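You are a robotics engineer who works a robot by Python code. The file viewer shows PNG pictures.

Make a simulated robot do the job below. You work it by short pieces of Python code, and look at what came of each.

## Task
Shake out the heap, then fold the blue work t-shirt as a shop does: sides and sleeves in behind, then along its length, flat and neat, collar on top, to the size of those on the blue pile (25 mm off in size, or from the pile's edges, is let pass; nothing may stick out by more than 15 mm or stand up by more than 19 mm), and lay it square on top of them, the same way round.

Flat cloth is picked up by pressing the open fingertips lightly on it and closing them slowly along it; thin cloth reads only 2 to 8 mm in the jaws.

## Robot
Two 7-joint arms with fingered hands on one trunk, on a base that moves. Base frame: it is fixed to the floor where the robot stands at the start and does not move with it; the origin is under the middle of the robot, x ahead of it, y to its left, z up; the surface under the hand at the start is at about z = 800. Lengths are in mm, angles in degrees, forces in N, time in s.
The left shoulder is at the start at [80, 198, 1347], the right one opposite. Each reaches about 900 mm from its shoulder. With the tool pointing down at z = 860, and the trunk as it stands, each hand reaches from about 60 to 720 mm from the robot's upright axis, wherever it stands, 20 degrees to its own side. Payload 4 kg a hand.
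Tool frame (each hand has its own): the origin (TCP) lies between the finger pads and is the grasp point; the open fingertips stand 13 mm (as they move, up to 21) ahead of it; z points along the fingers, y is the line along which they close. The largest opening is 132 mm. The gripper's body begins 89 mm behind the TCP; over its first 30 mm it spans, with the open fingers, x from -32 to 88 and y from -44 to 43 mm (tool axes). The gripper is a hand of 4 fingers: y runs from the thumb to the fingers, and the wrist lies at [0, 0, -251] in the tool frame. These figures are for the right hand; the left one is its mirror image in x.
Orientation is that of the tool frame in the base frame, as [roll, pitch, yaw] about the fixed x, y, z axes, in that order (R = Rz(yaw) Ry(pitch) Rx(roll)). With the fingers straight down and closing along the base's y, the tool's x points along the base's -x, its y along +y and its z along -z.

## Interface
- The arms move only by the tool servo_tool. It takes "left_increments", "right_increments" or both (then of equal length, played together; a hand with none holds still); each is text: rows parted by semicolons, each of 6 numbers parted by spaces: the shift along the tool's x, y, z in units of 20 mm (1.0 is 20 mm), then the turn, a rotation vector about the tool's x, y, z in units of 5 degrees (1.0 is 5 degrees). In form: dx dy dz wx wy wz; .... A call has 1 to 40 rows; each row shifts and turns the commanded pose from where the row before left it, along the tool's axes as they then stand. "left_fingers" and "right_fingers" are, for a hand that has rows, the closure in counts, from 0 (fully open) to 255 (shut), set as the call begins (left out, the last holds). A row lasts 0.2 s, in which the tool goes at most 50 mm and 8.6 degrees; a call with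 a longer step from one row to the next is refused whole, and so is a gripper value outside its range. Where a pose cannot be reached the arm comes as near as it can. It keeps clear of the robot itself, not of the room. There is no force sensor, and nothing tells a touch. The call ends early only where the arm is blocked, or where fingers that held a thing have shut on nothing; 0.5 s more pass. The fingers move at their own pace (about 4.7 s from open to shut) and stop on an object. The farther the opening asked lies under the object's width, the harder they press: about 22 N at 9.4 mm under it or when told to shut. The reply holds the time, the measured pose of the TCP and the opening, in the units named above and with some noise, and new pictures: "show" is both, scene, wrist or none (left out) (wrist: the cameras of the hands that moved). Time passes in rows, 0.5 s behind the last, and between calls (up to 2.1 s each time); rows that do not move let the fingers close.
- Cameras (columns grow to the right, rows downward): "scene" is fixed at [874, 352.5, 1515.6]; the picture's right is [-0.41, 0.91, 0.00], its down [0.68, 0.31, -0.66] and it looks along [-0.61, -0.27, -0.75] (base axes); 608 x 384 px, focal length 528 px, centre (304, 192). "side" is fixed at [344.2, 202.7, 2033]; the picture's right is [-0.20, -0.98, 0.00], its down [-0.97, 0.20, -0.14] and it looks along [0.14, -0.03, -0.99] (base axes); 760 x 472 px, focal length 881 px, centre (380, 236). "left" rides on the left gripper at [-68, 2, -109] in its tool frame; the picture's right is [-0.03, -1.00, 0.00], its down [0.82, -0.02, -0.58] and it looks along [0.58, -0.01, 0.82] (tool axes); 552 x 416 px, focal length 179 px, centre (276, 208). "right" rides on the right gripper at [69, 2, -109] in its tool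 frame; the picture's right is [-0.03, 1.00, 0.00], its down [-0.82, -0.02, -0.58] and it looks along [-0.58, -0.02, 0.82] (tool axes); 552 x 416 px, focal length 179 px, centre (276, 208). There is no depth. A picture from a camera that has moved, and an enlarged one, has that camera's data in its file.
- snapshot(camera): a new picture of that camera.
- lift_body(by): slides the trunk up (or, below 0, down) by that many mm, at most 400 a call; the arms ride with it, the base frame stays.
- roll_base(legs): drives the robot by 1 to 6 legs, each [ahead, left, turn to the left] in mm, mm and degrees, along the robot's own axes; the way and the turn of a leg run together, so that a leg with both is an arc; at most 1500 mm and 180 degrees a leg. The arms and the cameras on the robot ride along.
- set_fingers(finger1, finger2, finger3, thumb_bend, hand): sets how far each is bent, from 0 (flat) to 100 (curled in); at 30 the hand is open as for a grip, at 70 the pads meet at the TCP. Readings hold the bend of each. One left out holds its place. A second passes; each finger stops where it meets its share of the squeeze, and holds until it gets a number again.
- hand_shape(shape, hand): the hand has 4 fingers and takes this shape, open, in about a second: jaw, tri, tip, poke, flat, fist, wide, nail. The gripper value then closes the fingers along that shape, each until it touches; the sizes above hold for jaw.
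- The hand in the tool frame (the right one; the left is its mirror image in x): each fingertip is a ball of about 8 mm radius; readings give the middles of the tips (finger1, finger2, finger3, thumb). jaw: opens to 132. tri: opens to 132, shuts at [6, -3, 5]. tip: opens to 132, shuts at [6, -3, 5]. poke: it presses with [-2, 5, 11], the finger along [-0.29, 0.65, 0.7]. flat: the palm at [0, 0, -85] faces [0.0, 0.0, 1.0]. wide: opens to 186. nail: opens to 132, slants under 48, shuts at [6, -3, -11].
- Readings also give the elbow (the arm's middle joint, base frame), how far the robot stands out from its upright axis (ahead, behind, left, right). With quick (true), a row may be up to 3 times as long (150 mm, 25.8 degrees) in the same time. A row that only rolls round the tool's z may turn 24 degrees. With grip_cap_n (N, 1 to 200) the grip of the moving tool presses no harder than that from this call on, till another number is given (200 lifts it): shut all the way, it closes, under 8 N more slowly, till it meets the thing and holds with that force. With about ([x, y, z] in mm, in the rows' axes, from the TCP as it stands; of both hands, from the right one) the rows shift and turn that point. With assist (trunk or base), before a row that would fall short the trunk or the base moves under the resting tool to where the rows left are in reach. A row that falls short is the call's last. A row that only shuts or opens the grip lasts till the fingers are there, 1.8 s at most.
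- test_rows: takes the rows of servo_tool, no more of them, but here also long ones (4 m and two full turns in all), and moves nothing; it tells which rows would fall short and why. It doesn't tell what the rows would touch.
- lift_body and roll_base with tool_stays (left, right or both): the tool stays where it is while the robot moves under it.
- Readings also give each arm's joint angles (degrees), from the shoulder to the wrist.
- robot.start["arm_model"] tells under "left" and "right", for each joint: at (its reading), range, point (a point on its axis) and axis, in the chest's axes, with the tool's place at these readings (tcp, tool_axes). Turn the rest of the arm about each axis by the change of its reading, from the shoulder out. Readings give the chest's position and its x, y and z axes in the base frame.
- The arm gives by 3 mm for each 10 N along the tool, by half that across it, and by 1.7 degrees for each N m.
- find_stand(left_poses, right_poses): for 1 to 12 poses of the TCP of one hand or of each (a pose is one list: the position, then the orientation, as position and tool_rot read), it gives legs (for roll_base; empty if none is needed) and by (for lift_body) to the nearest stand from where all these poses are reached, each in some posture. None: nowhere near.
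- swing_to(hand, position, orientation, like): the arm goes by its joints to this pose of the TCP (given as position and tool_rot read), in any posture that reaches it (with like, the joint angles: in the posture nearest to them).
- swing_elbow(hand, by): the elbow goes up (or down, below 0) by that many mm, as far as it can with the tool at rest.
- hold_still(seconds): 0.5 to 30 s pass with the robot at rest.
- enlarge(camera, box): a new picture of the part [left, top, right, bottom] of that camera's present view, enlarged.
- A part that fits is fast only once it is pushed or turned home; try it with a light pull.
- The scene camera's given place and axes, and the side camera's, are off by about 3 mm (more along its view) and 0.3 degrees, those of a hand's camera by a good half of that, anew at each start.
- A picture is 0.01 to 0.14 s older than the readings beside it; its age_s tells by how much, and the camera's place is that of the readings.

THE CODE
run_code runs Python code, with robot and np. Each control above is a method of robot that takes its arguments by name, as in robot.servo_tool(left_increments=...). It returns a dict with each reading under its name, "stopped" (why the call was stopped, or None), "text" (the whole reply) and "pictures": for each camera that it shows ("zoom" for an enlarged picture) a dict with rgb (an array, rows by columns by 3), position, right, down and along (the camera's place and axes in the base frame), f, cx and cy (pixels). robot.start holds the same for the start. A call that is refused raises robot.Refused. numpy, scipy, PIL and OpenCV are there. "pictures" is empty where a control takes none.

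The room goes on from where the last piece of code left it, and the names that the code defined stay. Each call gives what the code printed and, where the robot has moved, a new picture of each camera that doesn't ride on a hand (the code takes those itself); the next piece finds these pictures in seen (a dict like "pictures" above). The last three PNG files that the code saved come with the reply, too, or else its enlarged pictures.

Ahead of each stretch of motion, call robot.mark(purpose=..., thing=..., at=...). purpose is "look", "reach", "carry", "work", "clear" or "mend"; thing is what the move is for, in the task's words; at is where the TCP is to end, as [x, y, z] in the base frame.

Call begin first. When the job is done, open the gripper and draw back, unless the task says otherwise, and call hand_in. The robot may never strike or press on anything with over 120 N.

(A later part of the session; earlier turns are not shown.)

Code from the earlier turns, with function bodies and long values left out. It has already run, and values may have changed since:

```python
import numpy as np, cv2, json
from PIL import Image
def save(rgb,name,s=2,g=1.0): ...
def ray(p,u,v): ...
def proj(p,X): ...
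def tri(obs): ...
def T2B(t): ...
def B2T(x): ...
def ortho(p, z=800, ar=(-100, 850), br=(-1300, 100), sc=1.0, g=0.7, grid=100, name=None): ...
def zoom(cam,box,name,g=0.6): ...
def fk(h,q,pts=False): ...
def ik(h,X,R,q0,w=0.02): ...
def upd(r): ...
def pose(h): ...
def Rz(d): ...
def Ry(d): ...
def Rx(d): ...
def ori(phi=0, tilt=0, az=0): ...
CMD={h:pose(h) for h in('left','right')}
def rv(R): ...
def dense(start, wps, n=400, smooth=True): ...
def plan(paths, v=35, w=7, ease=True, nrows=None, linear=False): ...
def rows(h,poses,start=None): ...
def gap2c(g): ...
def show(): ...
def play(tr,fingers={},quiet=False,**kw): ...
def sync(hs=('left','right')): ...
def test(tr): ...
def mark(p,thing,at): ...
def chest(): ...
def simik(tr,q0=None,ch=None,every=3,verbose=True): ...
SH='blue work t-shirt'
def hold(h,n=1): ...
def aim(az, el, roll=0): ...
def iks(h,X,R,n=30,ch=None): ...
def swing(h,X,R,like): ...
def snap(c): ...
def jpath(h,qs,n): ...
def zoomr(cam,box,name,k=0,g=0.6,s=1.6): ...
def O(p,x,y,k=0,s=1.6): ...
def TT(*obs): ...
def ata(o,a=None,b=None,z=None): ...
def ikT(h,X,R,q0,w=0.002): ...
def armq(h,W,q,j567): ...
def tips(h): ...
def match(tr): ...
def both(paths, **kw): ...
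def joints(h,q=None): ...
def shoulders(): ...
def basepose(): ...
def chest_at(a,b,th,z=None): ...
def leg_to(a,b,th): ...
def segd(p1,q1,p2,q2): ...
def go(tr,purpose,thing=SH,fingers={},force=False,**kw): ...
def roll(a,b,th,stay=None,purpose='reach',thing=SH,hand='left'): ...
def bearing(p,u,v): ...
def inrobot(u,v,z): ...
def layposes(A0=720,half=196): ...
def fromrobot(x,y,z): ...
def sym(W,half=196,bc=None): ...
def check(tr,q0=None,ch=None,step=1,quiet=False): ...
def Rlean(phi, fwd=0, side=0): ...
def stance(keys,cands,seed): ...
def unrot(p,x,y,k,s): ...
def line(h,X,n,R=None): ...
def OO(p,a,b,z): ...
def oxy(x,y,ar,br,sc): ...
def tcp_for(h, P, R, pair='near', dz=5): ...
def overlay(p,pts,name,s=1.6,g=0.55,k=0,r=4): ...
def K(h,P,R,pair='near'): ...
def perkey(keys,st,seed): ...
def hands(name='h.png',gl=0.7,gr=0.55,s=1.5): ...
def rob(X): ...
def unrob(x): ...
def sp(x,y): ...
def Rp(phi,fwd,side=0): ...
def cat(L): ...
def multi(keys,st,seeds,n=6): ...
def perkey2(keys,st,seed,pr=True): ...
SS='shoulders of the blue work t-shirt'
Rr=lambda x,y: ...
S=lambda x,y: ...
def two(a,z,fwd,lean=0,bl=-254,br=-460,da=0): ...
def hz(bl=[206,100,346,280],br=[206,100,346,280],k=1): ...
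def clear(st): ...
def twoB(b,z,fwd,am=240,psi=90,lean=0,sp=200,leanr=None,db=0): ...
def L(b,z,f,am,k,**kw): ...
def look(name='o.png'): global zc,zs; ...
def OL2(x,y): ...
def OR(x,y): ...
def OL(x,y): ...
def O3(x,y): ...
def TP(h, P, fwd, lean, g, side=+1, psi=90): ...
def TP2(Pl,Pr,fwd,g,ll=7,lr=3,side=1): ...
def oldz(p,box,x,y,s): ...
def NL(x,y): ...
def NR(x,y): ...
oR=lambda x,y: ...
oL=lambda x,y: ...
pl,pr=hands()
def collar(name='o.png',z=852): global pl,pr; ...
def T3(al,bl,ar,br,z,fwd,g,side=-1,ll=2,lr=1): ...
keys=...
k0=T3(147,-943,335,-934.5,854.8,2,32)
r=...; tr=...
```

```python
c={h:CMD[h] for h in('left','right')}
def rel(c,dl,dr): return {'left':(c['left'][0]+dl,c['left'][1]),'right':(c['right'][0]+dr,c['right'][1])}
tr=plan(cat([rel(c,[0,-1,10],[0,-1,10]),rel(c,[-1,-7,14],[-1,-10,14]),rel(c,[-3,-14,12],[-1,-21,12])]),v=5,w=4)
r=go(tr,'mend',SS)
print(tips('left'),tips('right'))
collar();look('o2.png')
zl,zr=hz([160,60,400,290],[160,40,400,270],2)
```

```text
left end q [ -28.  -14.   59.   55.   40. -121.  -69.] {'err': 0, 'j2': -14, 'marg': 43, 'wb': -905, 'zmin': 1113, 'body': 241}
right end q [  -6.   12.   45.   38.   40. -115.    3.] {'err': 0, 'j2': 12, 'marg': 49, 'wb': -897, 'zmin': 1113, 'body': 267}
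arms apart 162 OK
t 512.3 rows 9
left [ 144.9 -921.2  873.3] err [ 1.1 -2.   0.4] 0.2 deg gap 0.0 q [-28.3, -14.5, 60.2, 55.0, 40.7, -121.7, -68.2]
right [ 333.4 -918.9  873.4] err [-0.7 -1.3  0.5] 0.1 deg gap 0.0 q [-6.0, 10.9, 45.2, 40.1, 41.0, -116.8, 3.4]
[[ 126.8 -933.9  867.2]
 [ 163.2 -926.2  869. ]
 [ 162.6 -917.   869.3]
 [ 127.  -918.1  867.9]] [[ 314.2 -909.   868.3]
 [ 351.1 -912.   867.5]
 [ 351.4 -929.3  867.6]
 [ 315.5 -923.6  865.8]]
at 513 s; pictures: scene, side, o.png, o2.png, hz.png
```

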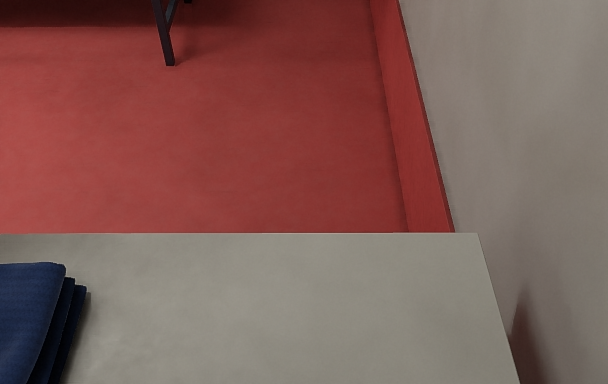

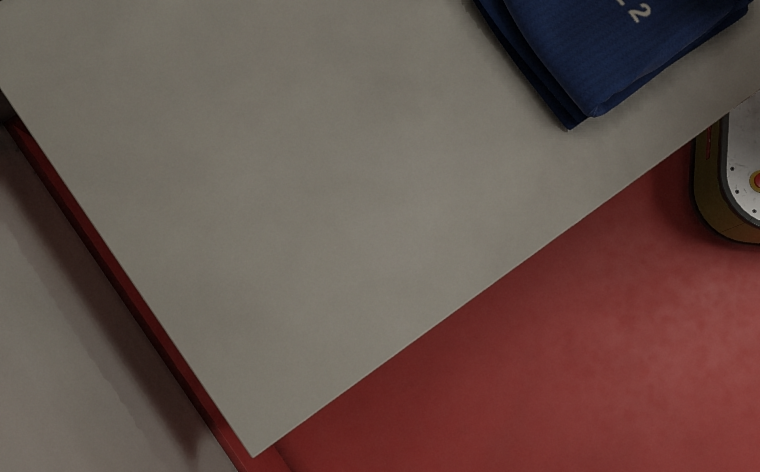

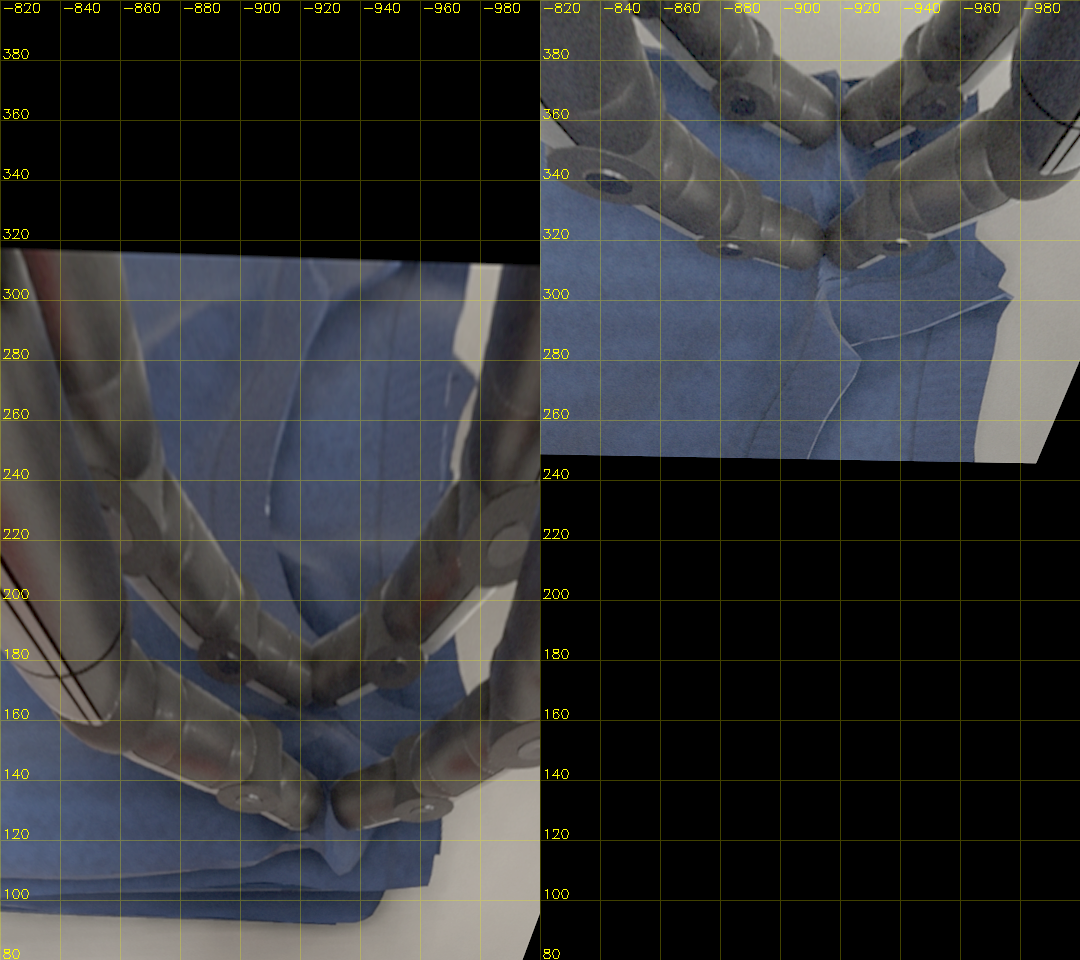

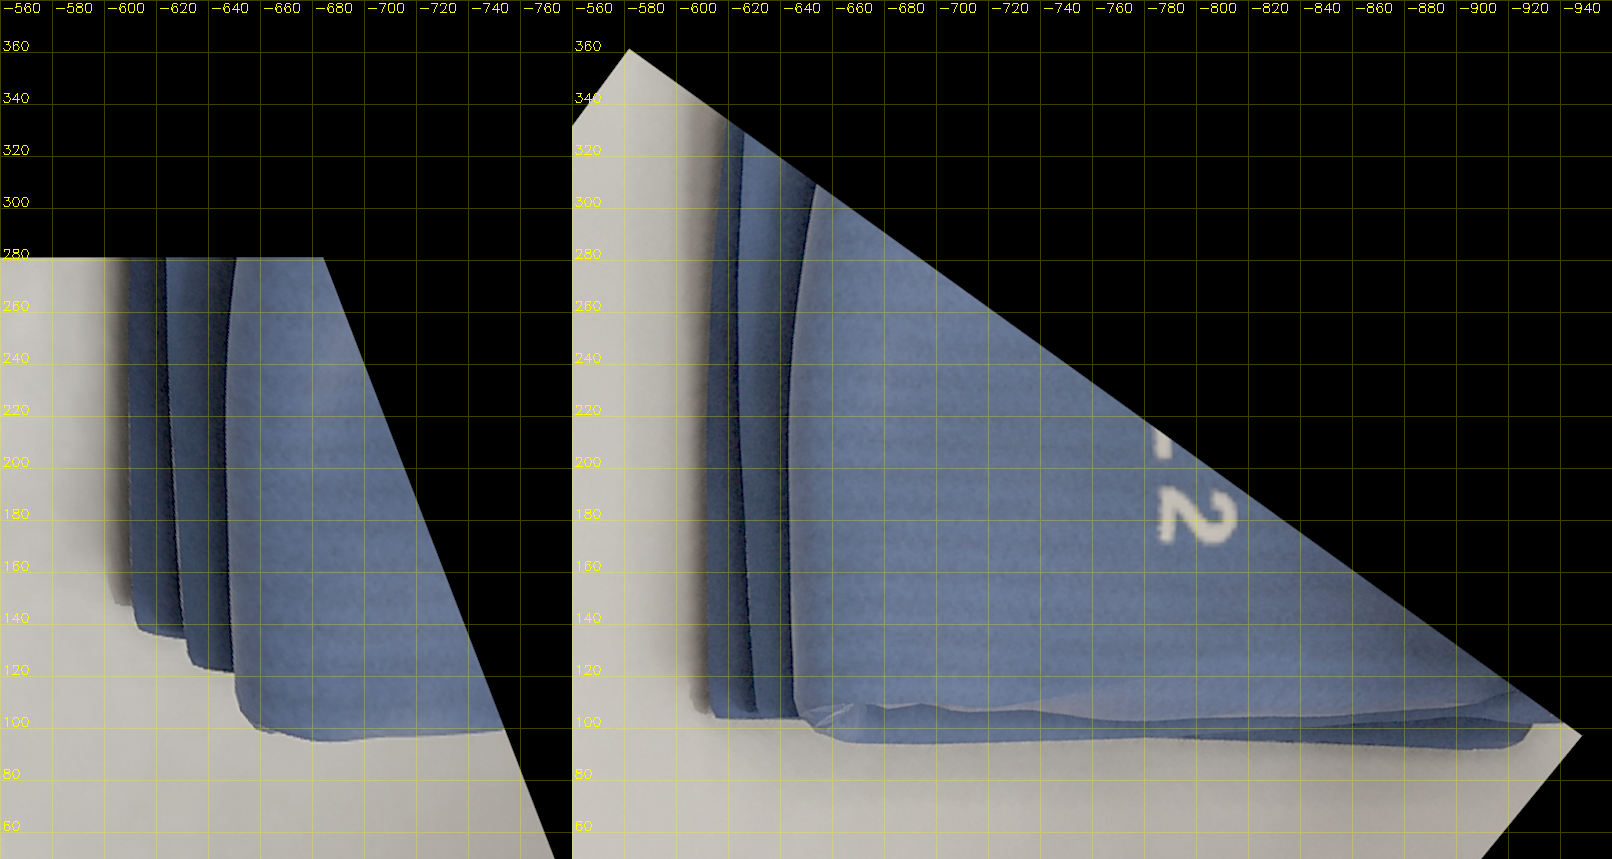

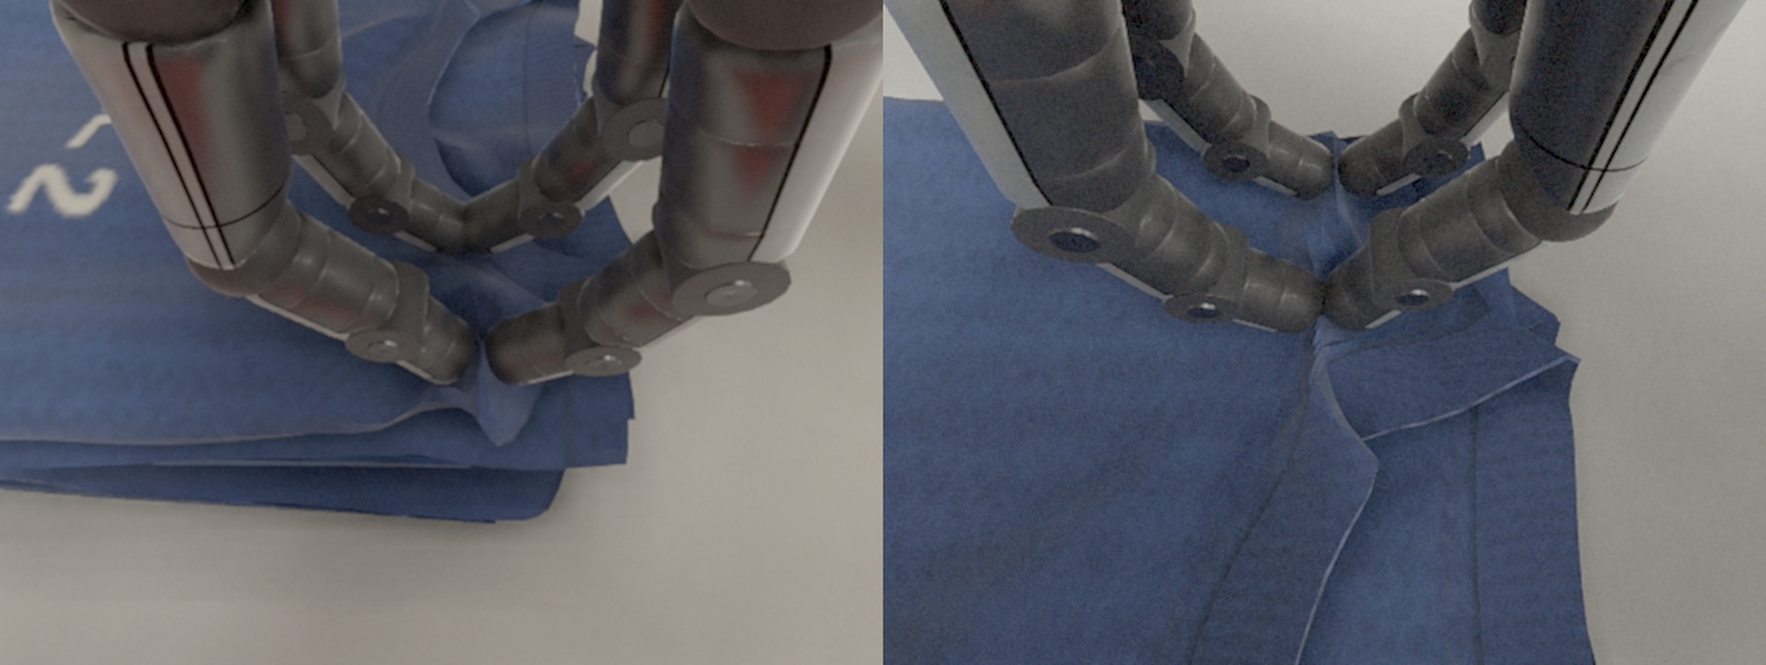

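```python
k0=rel(c,[-3,-14,0.8],[-1,-20,0.8]);k1=rel(c,[-3,-31,0.8],[-1,-37,0.8])
tr=plan(cat([k0]),nrows=3,ease=False)
r=go(tr,'mend',SS)
if r and not r['stopped']:
    tr={h:line(h,k1[h][0],7,k1[h][1])+[(k1[h][0]+[0,-2,6],k1[h][1]),(k1[h][0]+[0,-5,18],k1[h][1]),(k1[h][0]+[0,-6,34],k1[h][1]),(k1[h][0]+[0,-6,42],k1[h][1])] for h in k1}
    r=go(tr,'mend',SS,fingers={'left':gap2c(37),'right':gap2c(37)})
    print(tips('left'),tips('right'))
    collar();look('o2.png')
    zl,zr=hz([160,60,400,290],[160,40,400,270],2)
```

```text
left end q [ -28.  -14.   58.   55.   39. -119.  -70.] {'err': 0, 'j2': -14, 'marg': 43, 'wb': -919, 'zmin': 1113, 'body': 242}
right end q [  -6.   13.   42.   39.   39. -114.    2.] {'err': 0, 'j2': 12, 'marg': 49, 'wb': -917, 'zmin': 1113, 'body': 267}
arms apart 164 OK
t 513.7 rows 3
left [ 144.3 -921.   863.8] err [ 0.5 -1.8  2.1] 0.3 deg gap 0.0 q [-28.3, -13.9, 58.6, 54.8, 39.6, -119.8, -69.4]
right [ 333.9 -918.5  864.1] err [-0.2 -1.8  2.4] 0.1 deg gap 0.0 q [-6.0, 11.8, 43.3, 39.6, 39.8, -114.6, 2.3]
left end q [ -31.  -18.   66.   56.   44. -127.  -63.] {'err': 0, 'j2': -18, 'marg': 37, 'wb': -922, 'zmin': 1113, 'body': 242}
right end q [  -5.    6.   53.   42.   45. -124.    6.] {'err': 0, 'j2': 6, 'marg': 40, 'wb': -919, 'zmin': 1113, 'body': 257}
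arms apart 161 OK
t 517.4 rows 11
left [ 144.7 -943.8  904.6] err [ 0.9 -1.6  0.9] 0.1 deg gap 35.3 q [-31.3, -18.2, 66.9, 55.8, 44.2, -127.7, -61.7]
right [ 334.3 -940.8  904.4] err [ 0.2 -1.1  0.7] 0.1 deg gap 36.0 q [-4.4, 4.6, 53.9, 42.6, 45.5, -124.5, 6.6]
[[ 127.  -969.1  898.1]
 [ 162.5 -969.6  899.4]
 [ 162.9 -917.7  900.1]
 [ 126.4 -917.7  898.5]] [[ 316.7 -914.7  900.5]
 [ 351.2 -915.5  900.2]
 [ 352.8 -967.   898.7]
 [ 316.8 -967.5  897.7]]
at 517 s; pictures: scene, side, o.png, o2.png, hz.png
```

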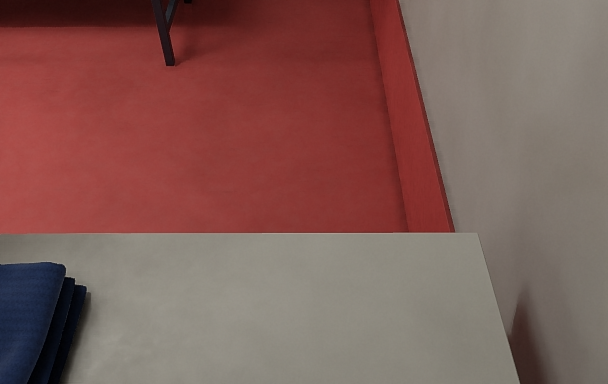

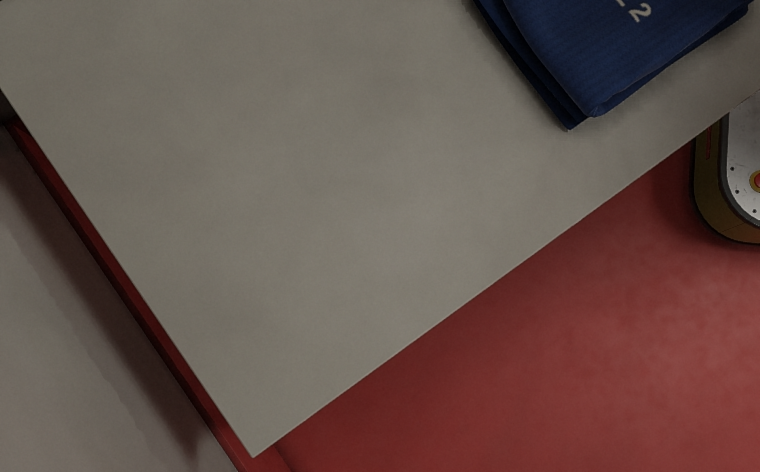

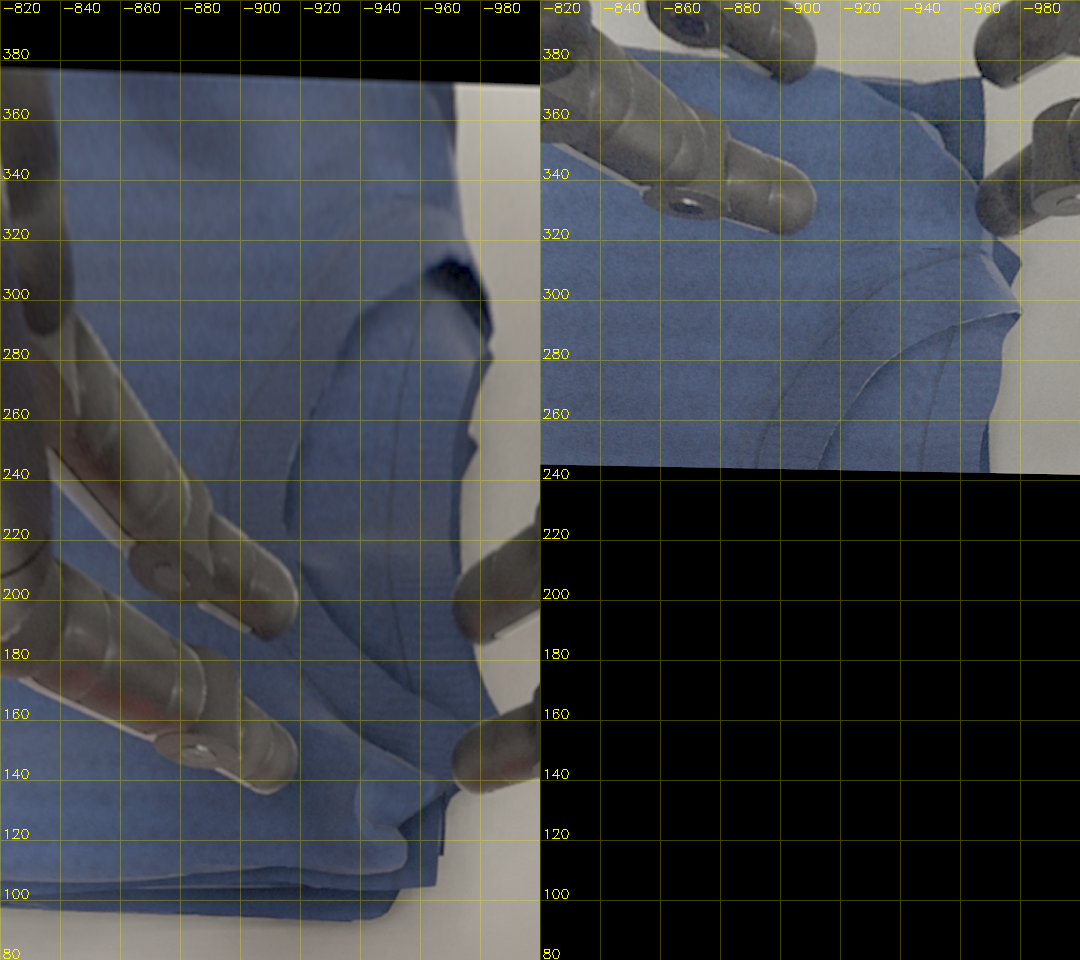

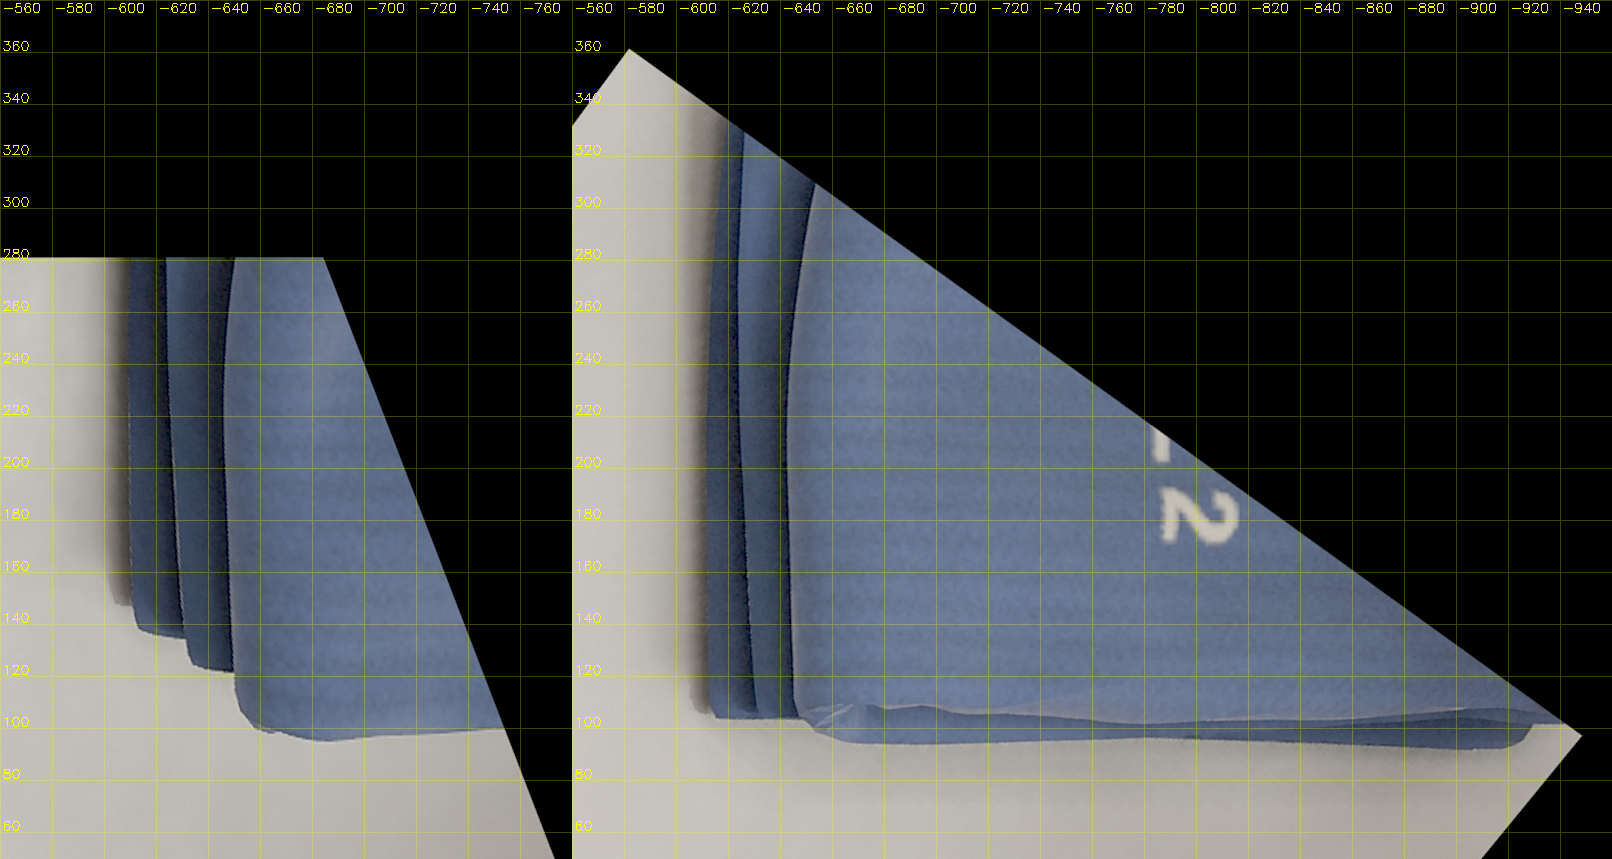

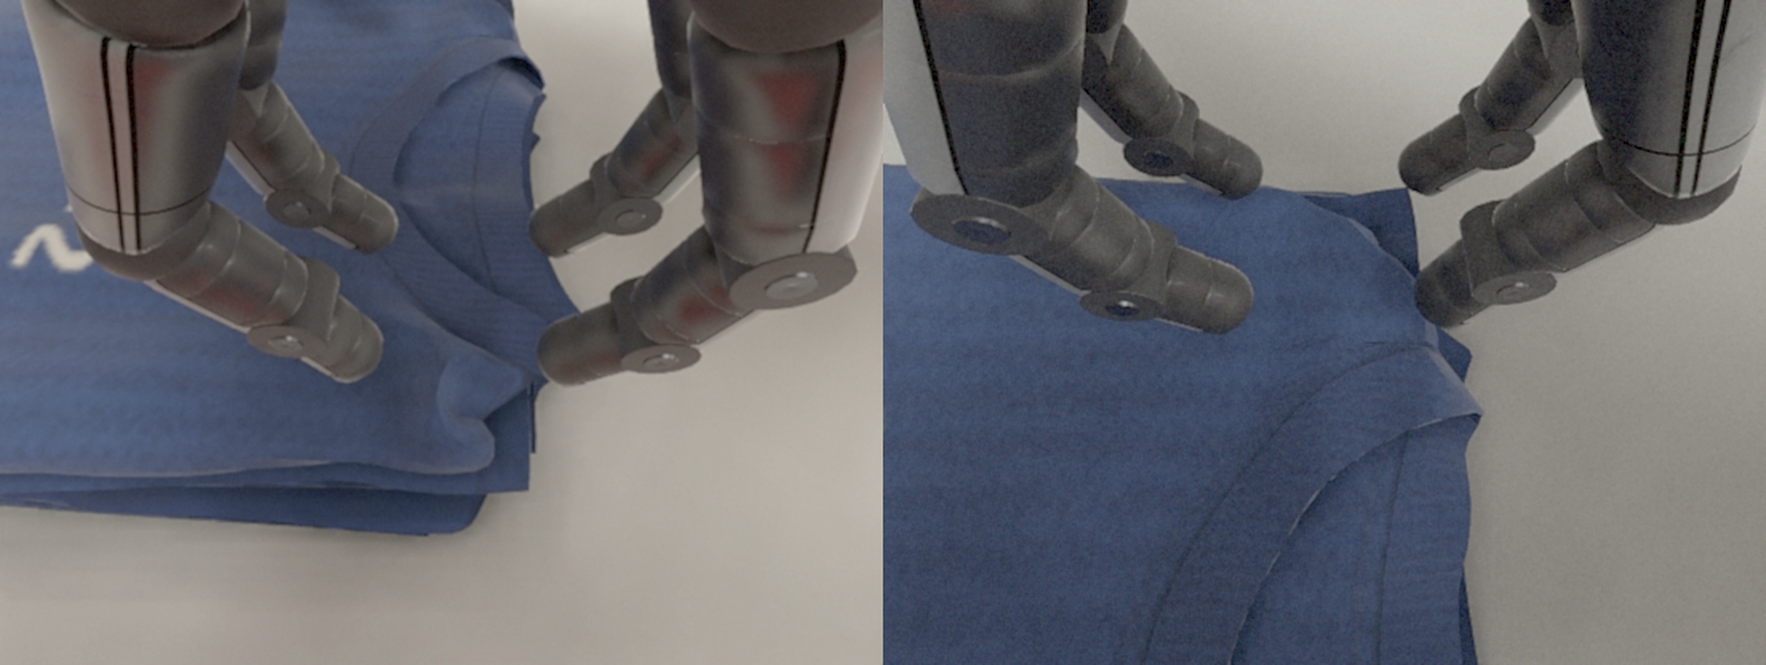

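```python
A_l=robot.enlarge(camera='left',box=[200,205,310,300])['pictures']['zoom'];save(np.rot90(A_l['rgb'],2),'zl.png',2.0,0.5)
A_l2=robot.enlarge(camera='left',box=[210,100,330,200])['pictures']['zoom'];save(np.rot90(A_l2['rgb'],2),'zl2.png',2.0,0.5)
A_r=robot.enlarge(camera='right',box=[210,90,340,220])['pictures']['zoom'];save(np.rot90(A_r['rgb'],2),'zr.png',2.0,0.42)
A_pl,A_pr=pl,pr
```

```text
at 517 s; pictures: zl.png, zl2.png, zr.png
```

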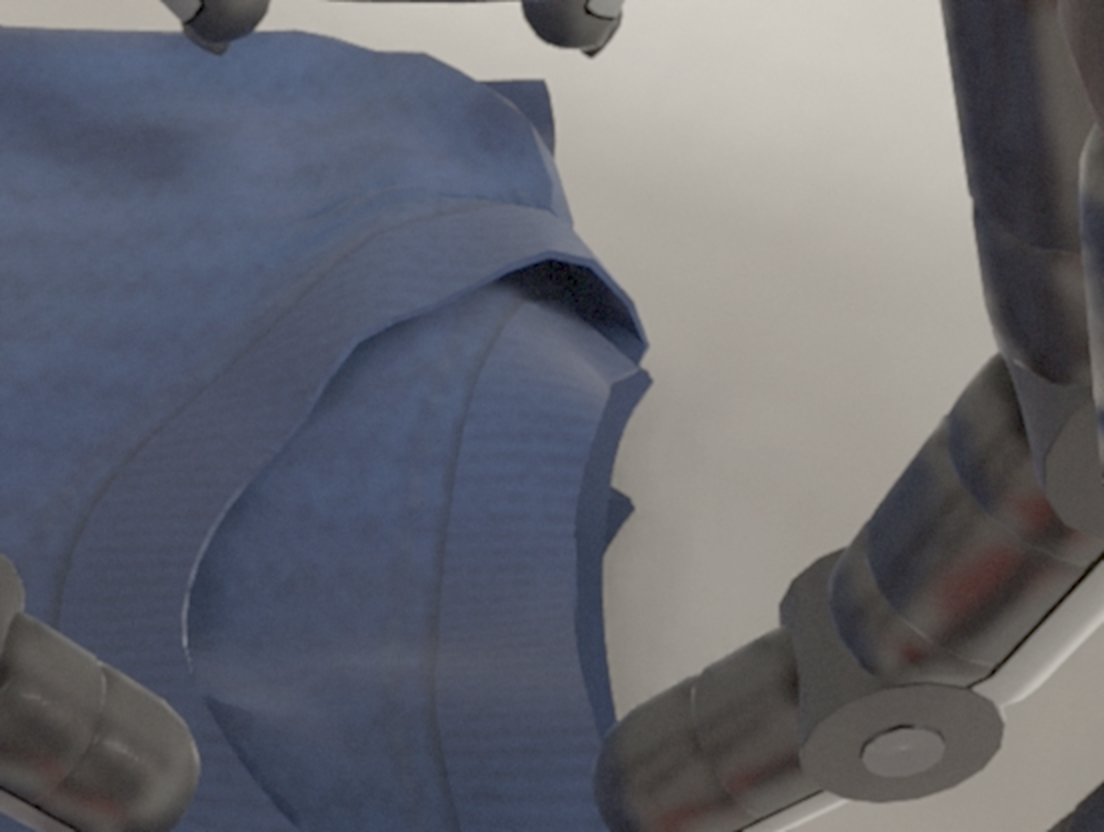

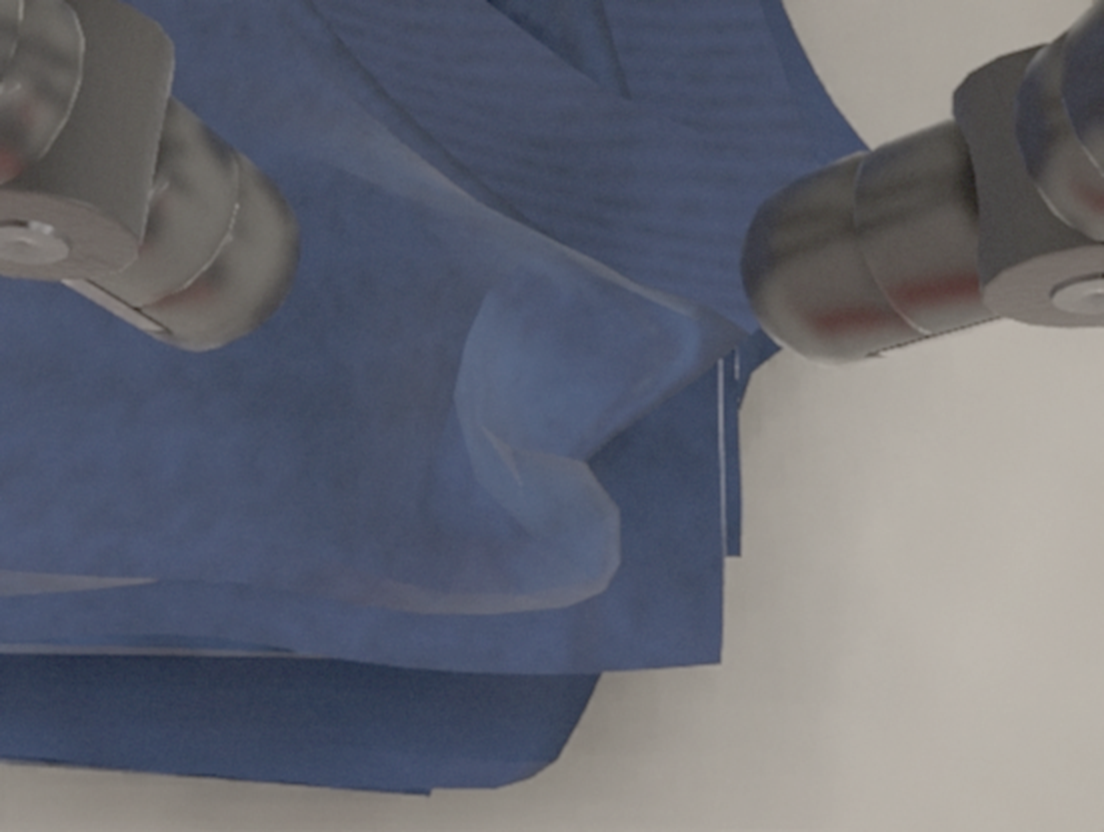

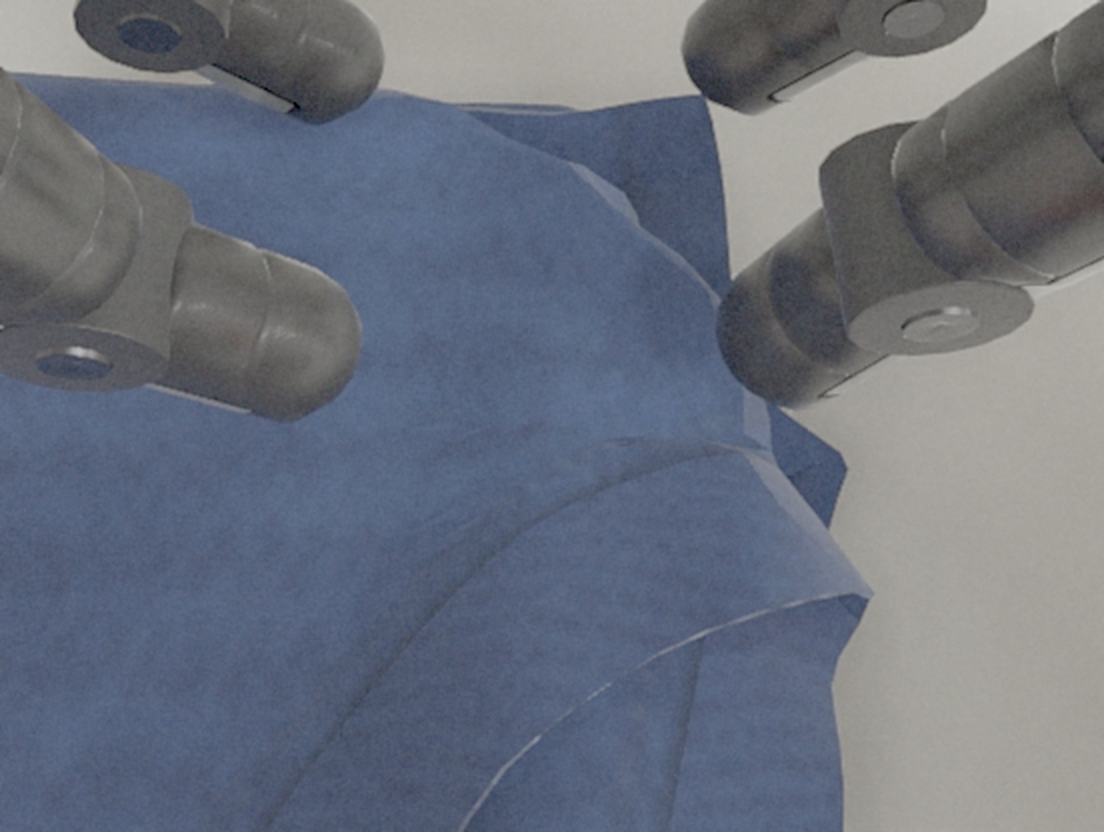

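```python
def P2(p,x,y): return O(p,x,y,2,2.0)
for n,a,b in[('R collar tip',(648,346),(873,596)),('hem corner',(545,80),(705,96)),('collar seam',(553,212),(748,452)),('arch top',(550,257),(760,616)),('arch mid',(355,345),(535,742)),('shoulder',(425,53),(575,163)),('pile collar',(652,380),(847,470))]:
    print(n,TT(P2(A_l,*a),P2(A_r,*b)))
```

```text
R collar tip (array([ 296.8, -984.1,  846.4]), [[5.1, -1.0], [-6.5, 0.6]])
hem corner (array([ 374.9, -969.3,  851.8]), [[5.1, -0.8], [-5.9, 0.8]])
collar seam (array([ 312. , -967.6,  862.3]), [[5.7, -0.9], [-7.4, 0.7]])
arch top (array([ 291.5, -965.9,  867.3]), [[6.1, -0.9], [-8.3, 0.6]])
arch mid (array([ 279.9, -937.1,  860.1]), [[0.3, 0.0], [-0.3, 0.1]])
shoulder (array([ 352.5, -946.2,  869.3]), [[4.5, -0.2], [-5.5, 0.4]])
pile collar (array([ 320.3, -989.4,  821.3]), [[4.8, -1.0], [-5.6, 0.6]])
at 517 s; pictures: none, as the robot has not moved
```

```python
keys=cat([twoB(-915,965,3,243,90,1,195),twoB(-830,1040,6,245,90,0,205)])
tr=plan(keys,v=25,w=5)
r=go(tr,'clear',SH,fingers={'left':gap2c(70),'right':gap2c(70)})
def whole(z=856,name='o.png'):
    global pl,pr,Wl,Wr
    pl=snap('left');pr=snap('right')
    Wl=robot.enlarge(camera='left',box=[130,20,410,230])['pictures']['zoom'];Wr=robot.enlarge(camera='right',box=[130,0,410,210])['pictures']['zoom']
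    a=ortho(Wl,z,(70,410),(-1020,-600),2,0.55,grid=20);b=ortho(Wr,z,(70,410),(-1020,-600),2,0.45,grid=20)
    Image.fromarray(np.hstack([a,b])).save(name)
whole()
save(np.rot90(Wl['rgb'],2),'zl.png',2.2,0.55);save(np.rot90(Wr['rgb'],2),'zr.png',2.2,0.45)
print(B2T(np.array(pl['position'])),B2T(np.array(pr['position'])))
```

```text
left end q [ -19.   -5.   81.   40.   56. -150.  -59.] {'err': 0, 'j2': -18, 'marg': 14, 'wb': -830, 'zmin': 1161, 'body': 240}
right end q [ -10.   34.   48.   26.   50. -129.   15.] {'err': 0, 'j2': 6, 'marg': 31, 'wb': -830, 'zmin': 1137, 'body': 257}
arms apart 161 OK
t 519.8 rows 10
left [ 142.8 -831.9 1041.4] err [ 0.3 -1.9  1.4] 0.1 deg gap 69.5 q [-20.0, -6.2, 81.2, 41.2, 55.1, -148.7, -60.1]
right [ 347.2 -830.3 1040.5] err [-0.3 -0.3  0.5] 0.3 deg gap 69.1 q [-9.4, 32.1, 50.0, 25.3, 49.2, -128.2, 14.3]
[  74.  -845.4 1150.6] [ 279.7 -840.  1149.7]
at 520 s; pictures: scene, side, o.png, zl.png, zr.png
```

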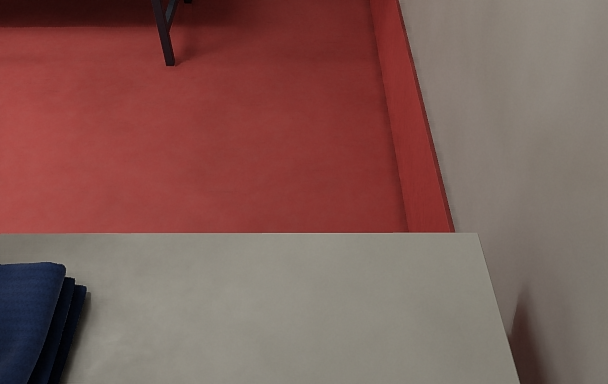

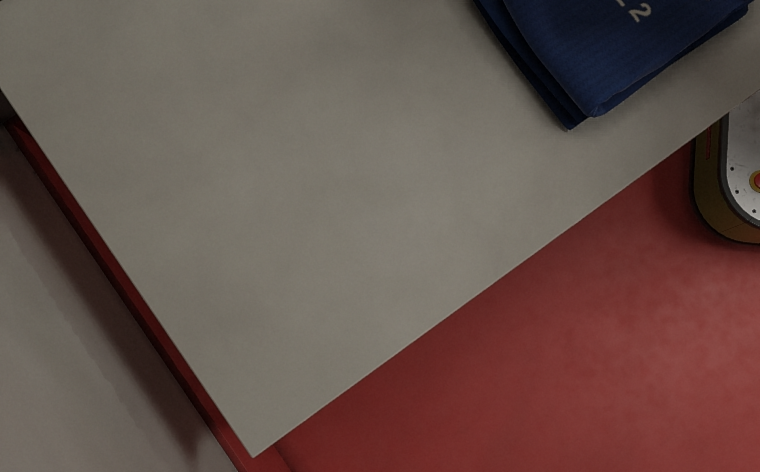

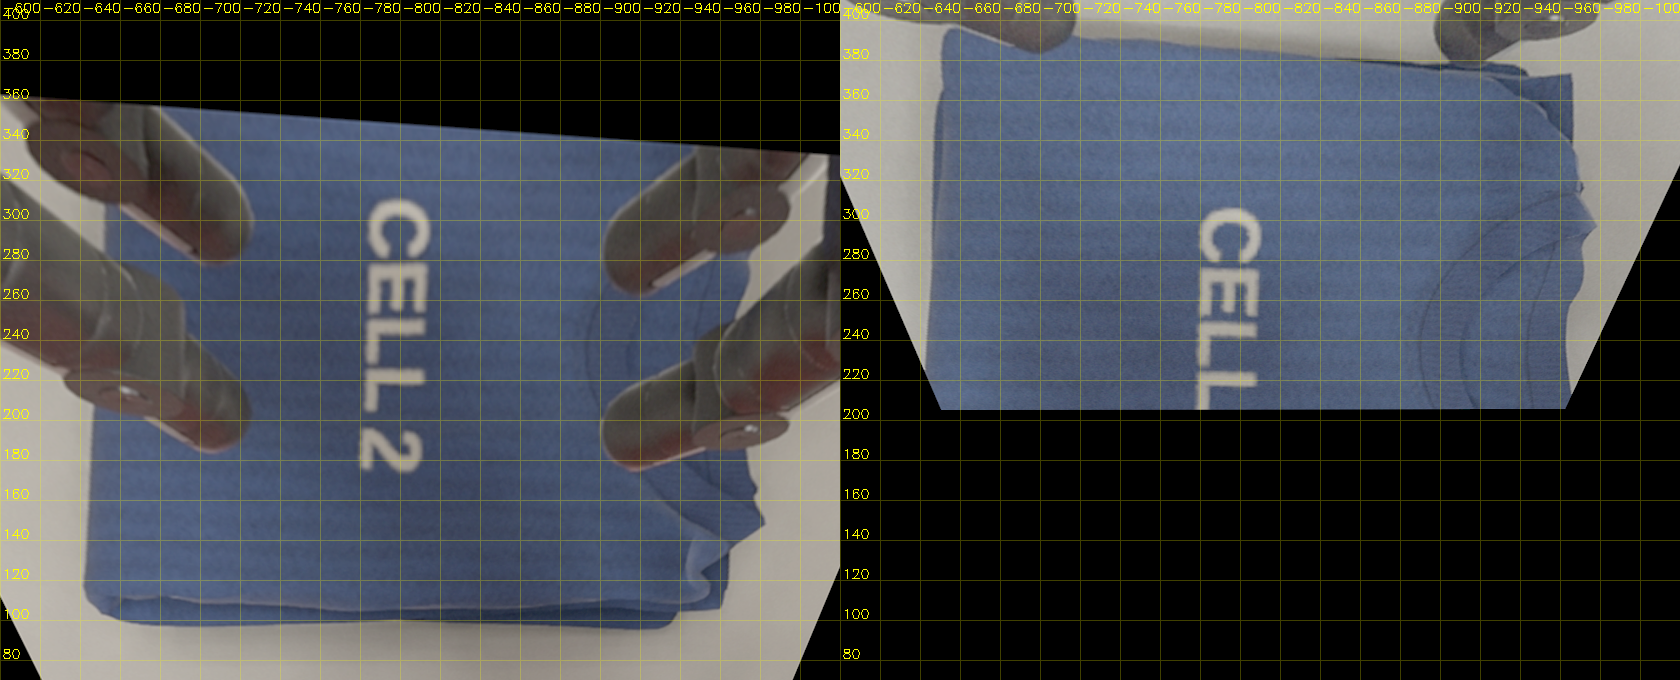

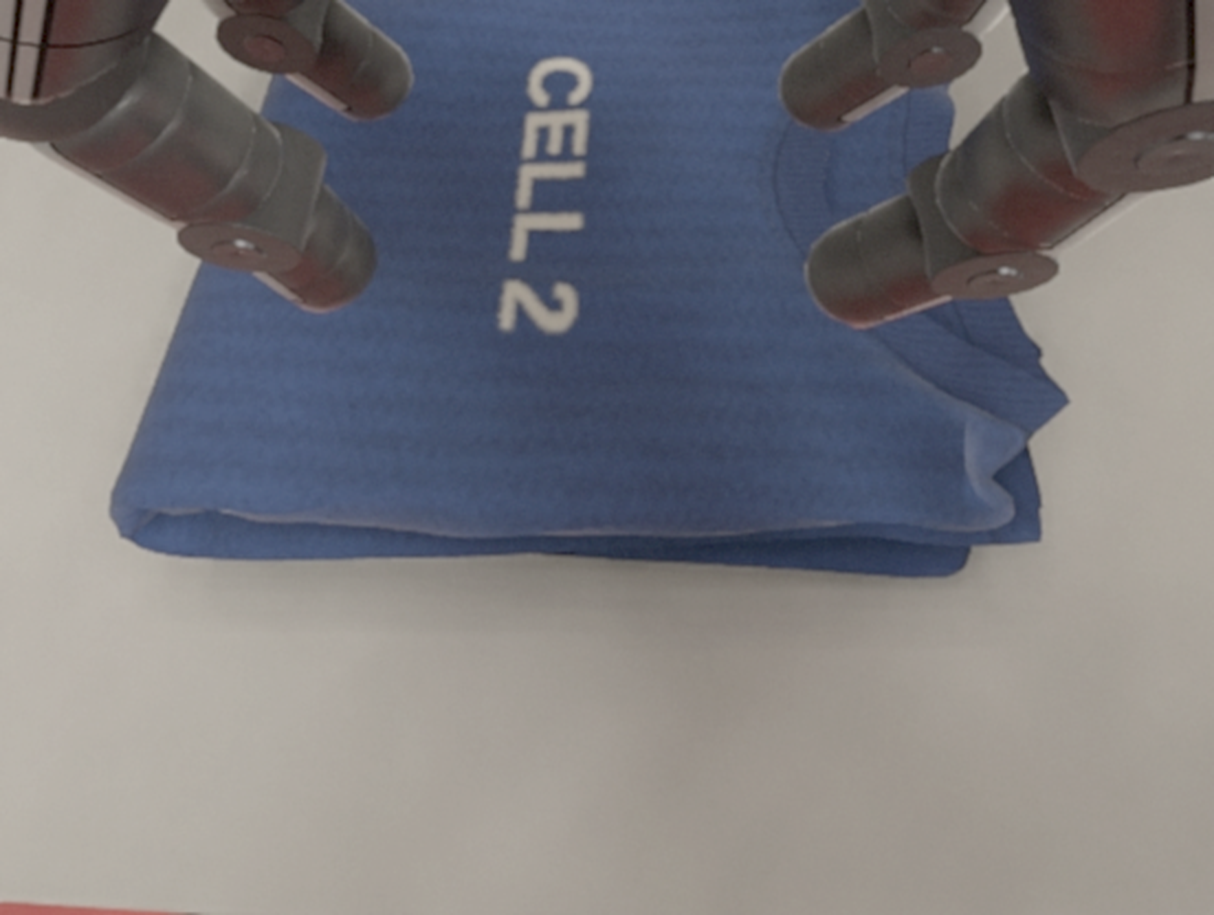

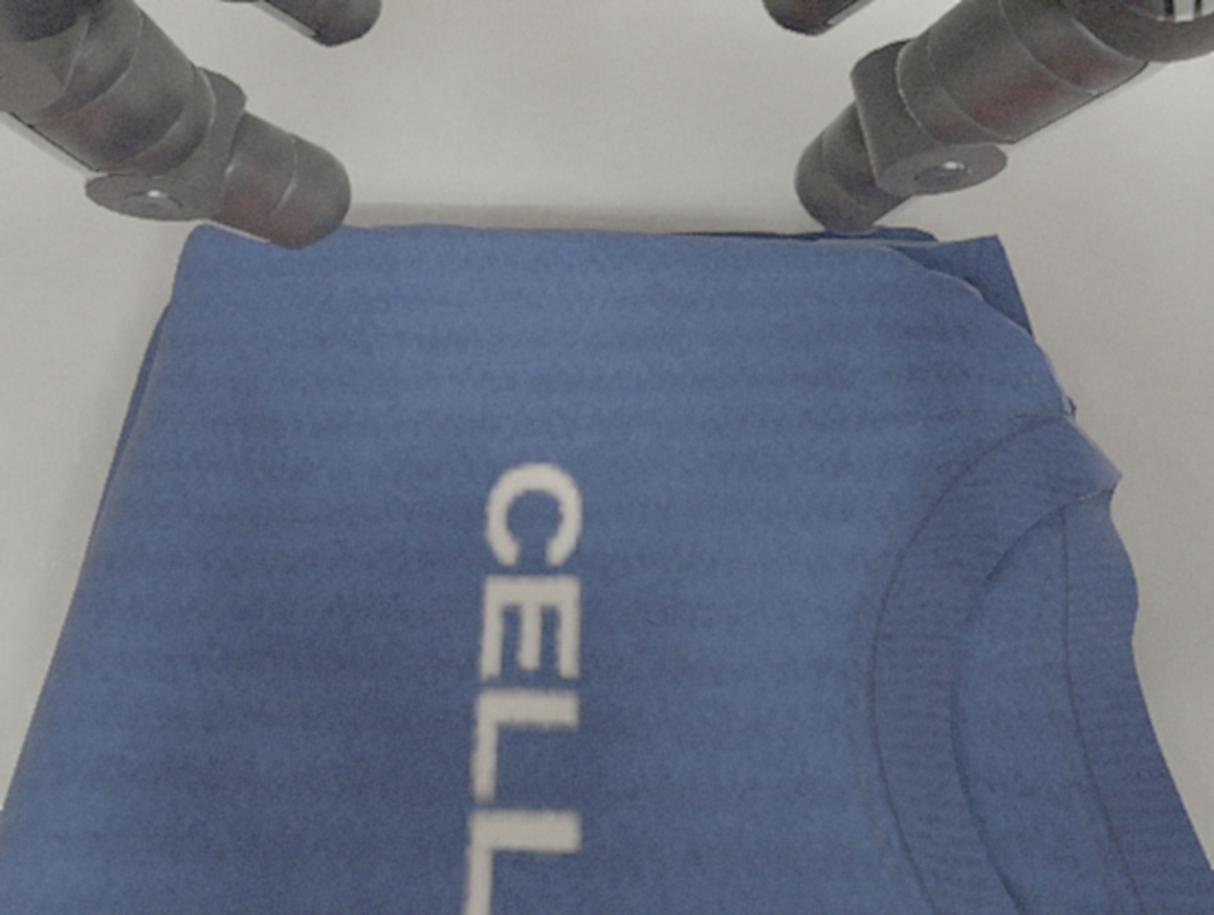

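```python
def TA(a,b,z,fwd,g,side=-1,psi=0,lean=0): return TP('left',(a,b,z),fwd,lean,g,side,psi)
X0,R0=CMD['left']
keys=[(np.array([140,-775,985.]),Rz(50)@Rp(90,3,0)),(np.array([141,-715,925.]),Rz(10)@Rp(90,1,0)),TA(119,-703,886,1,32)]
tr=plan({'left':keys},v=22,w=7)
r=go(tr,'mend',SH,fingers={'left':gap2c(32)})
print(tips('left'))
def near(name='zl.png'):
    global zl
    zl=robot.enlarge(camera='left',box=[160,60,400,290])['pictures']['zoom'];save(np.rot90(zl['rgb'],2),name,2.2,0.5)
near();look('o2.png')
```

```text
left end q [  -6.   41.  -12.   77.   51. -135. -169.] {'err': 23, 'j2': -5, 'marg': 3, 'wb': -709, 'zmin': 1159, 'body': 241}
arms apart 177 NOT OK
left hand would fall short: row 15, 16 (row 15: joint 7 at its end (1 is at the shoulder); short by 6.0 mm and 1.0 degrees; another posture of the arm reaches the last pose; with assist the robot looks for a place from which the rows are in reach)
NOT RUN
[[ 124.3 -873.5 1031.1]
 [ 160.7 -873.6 1031.8]
 [ 160.2 -789.6 1040.1]
 [ 124.6 -789.4 1039.9]]
at 520 s; pictures: scene, side, zl.png, o2.png
```

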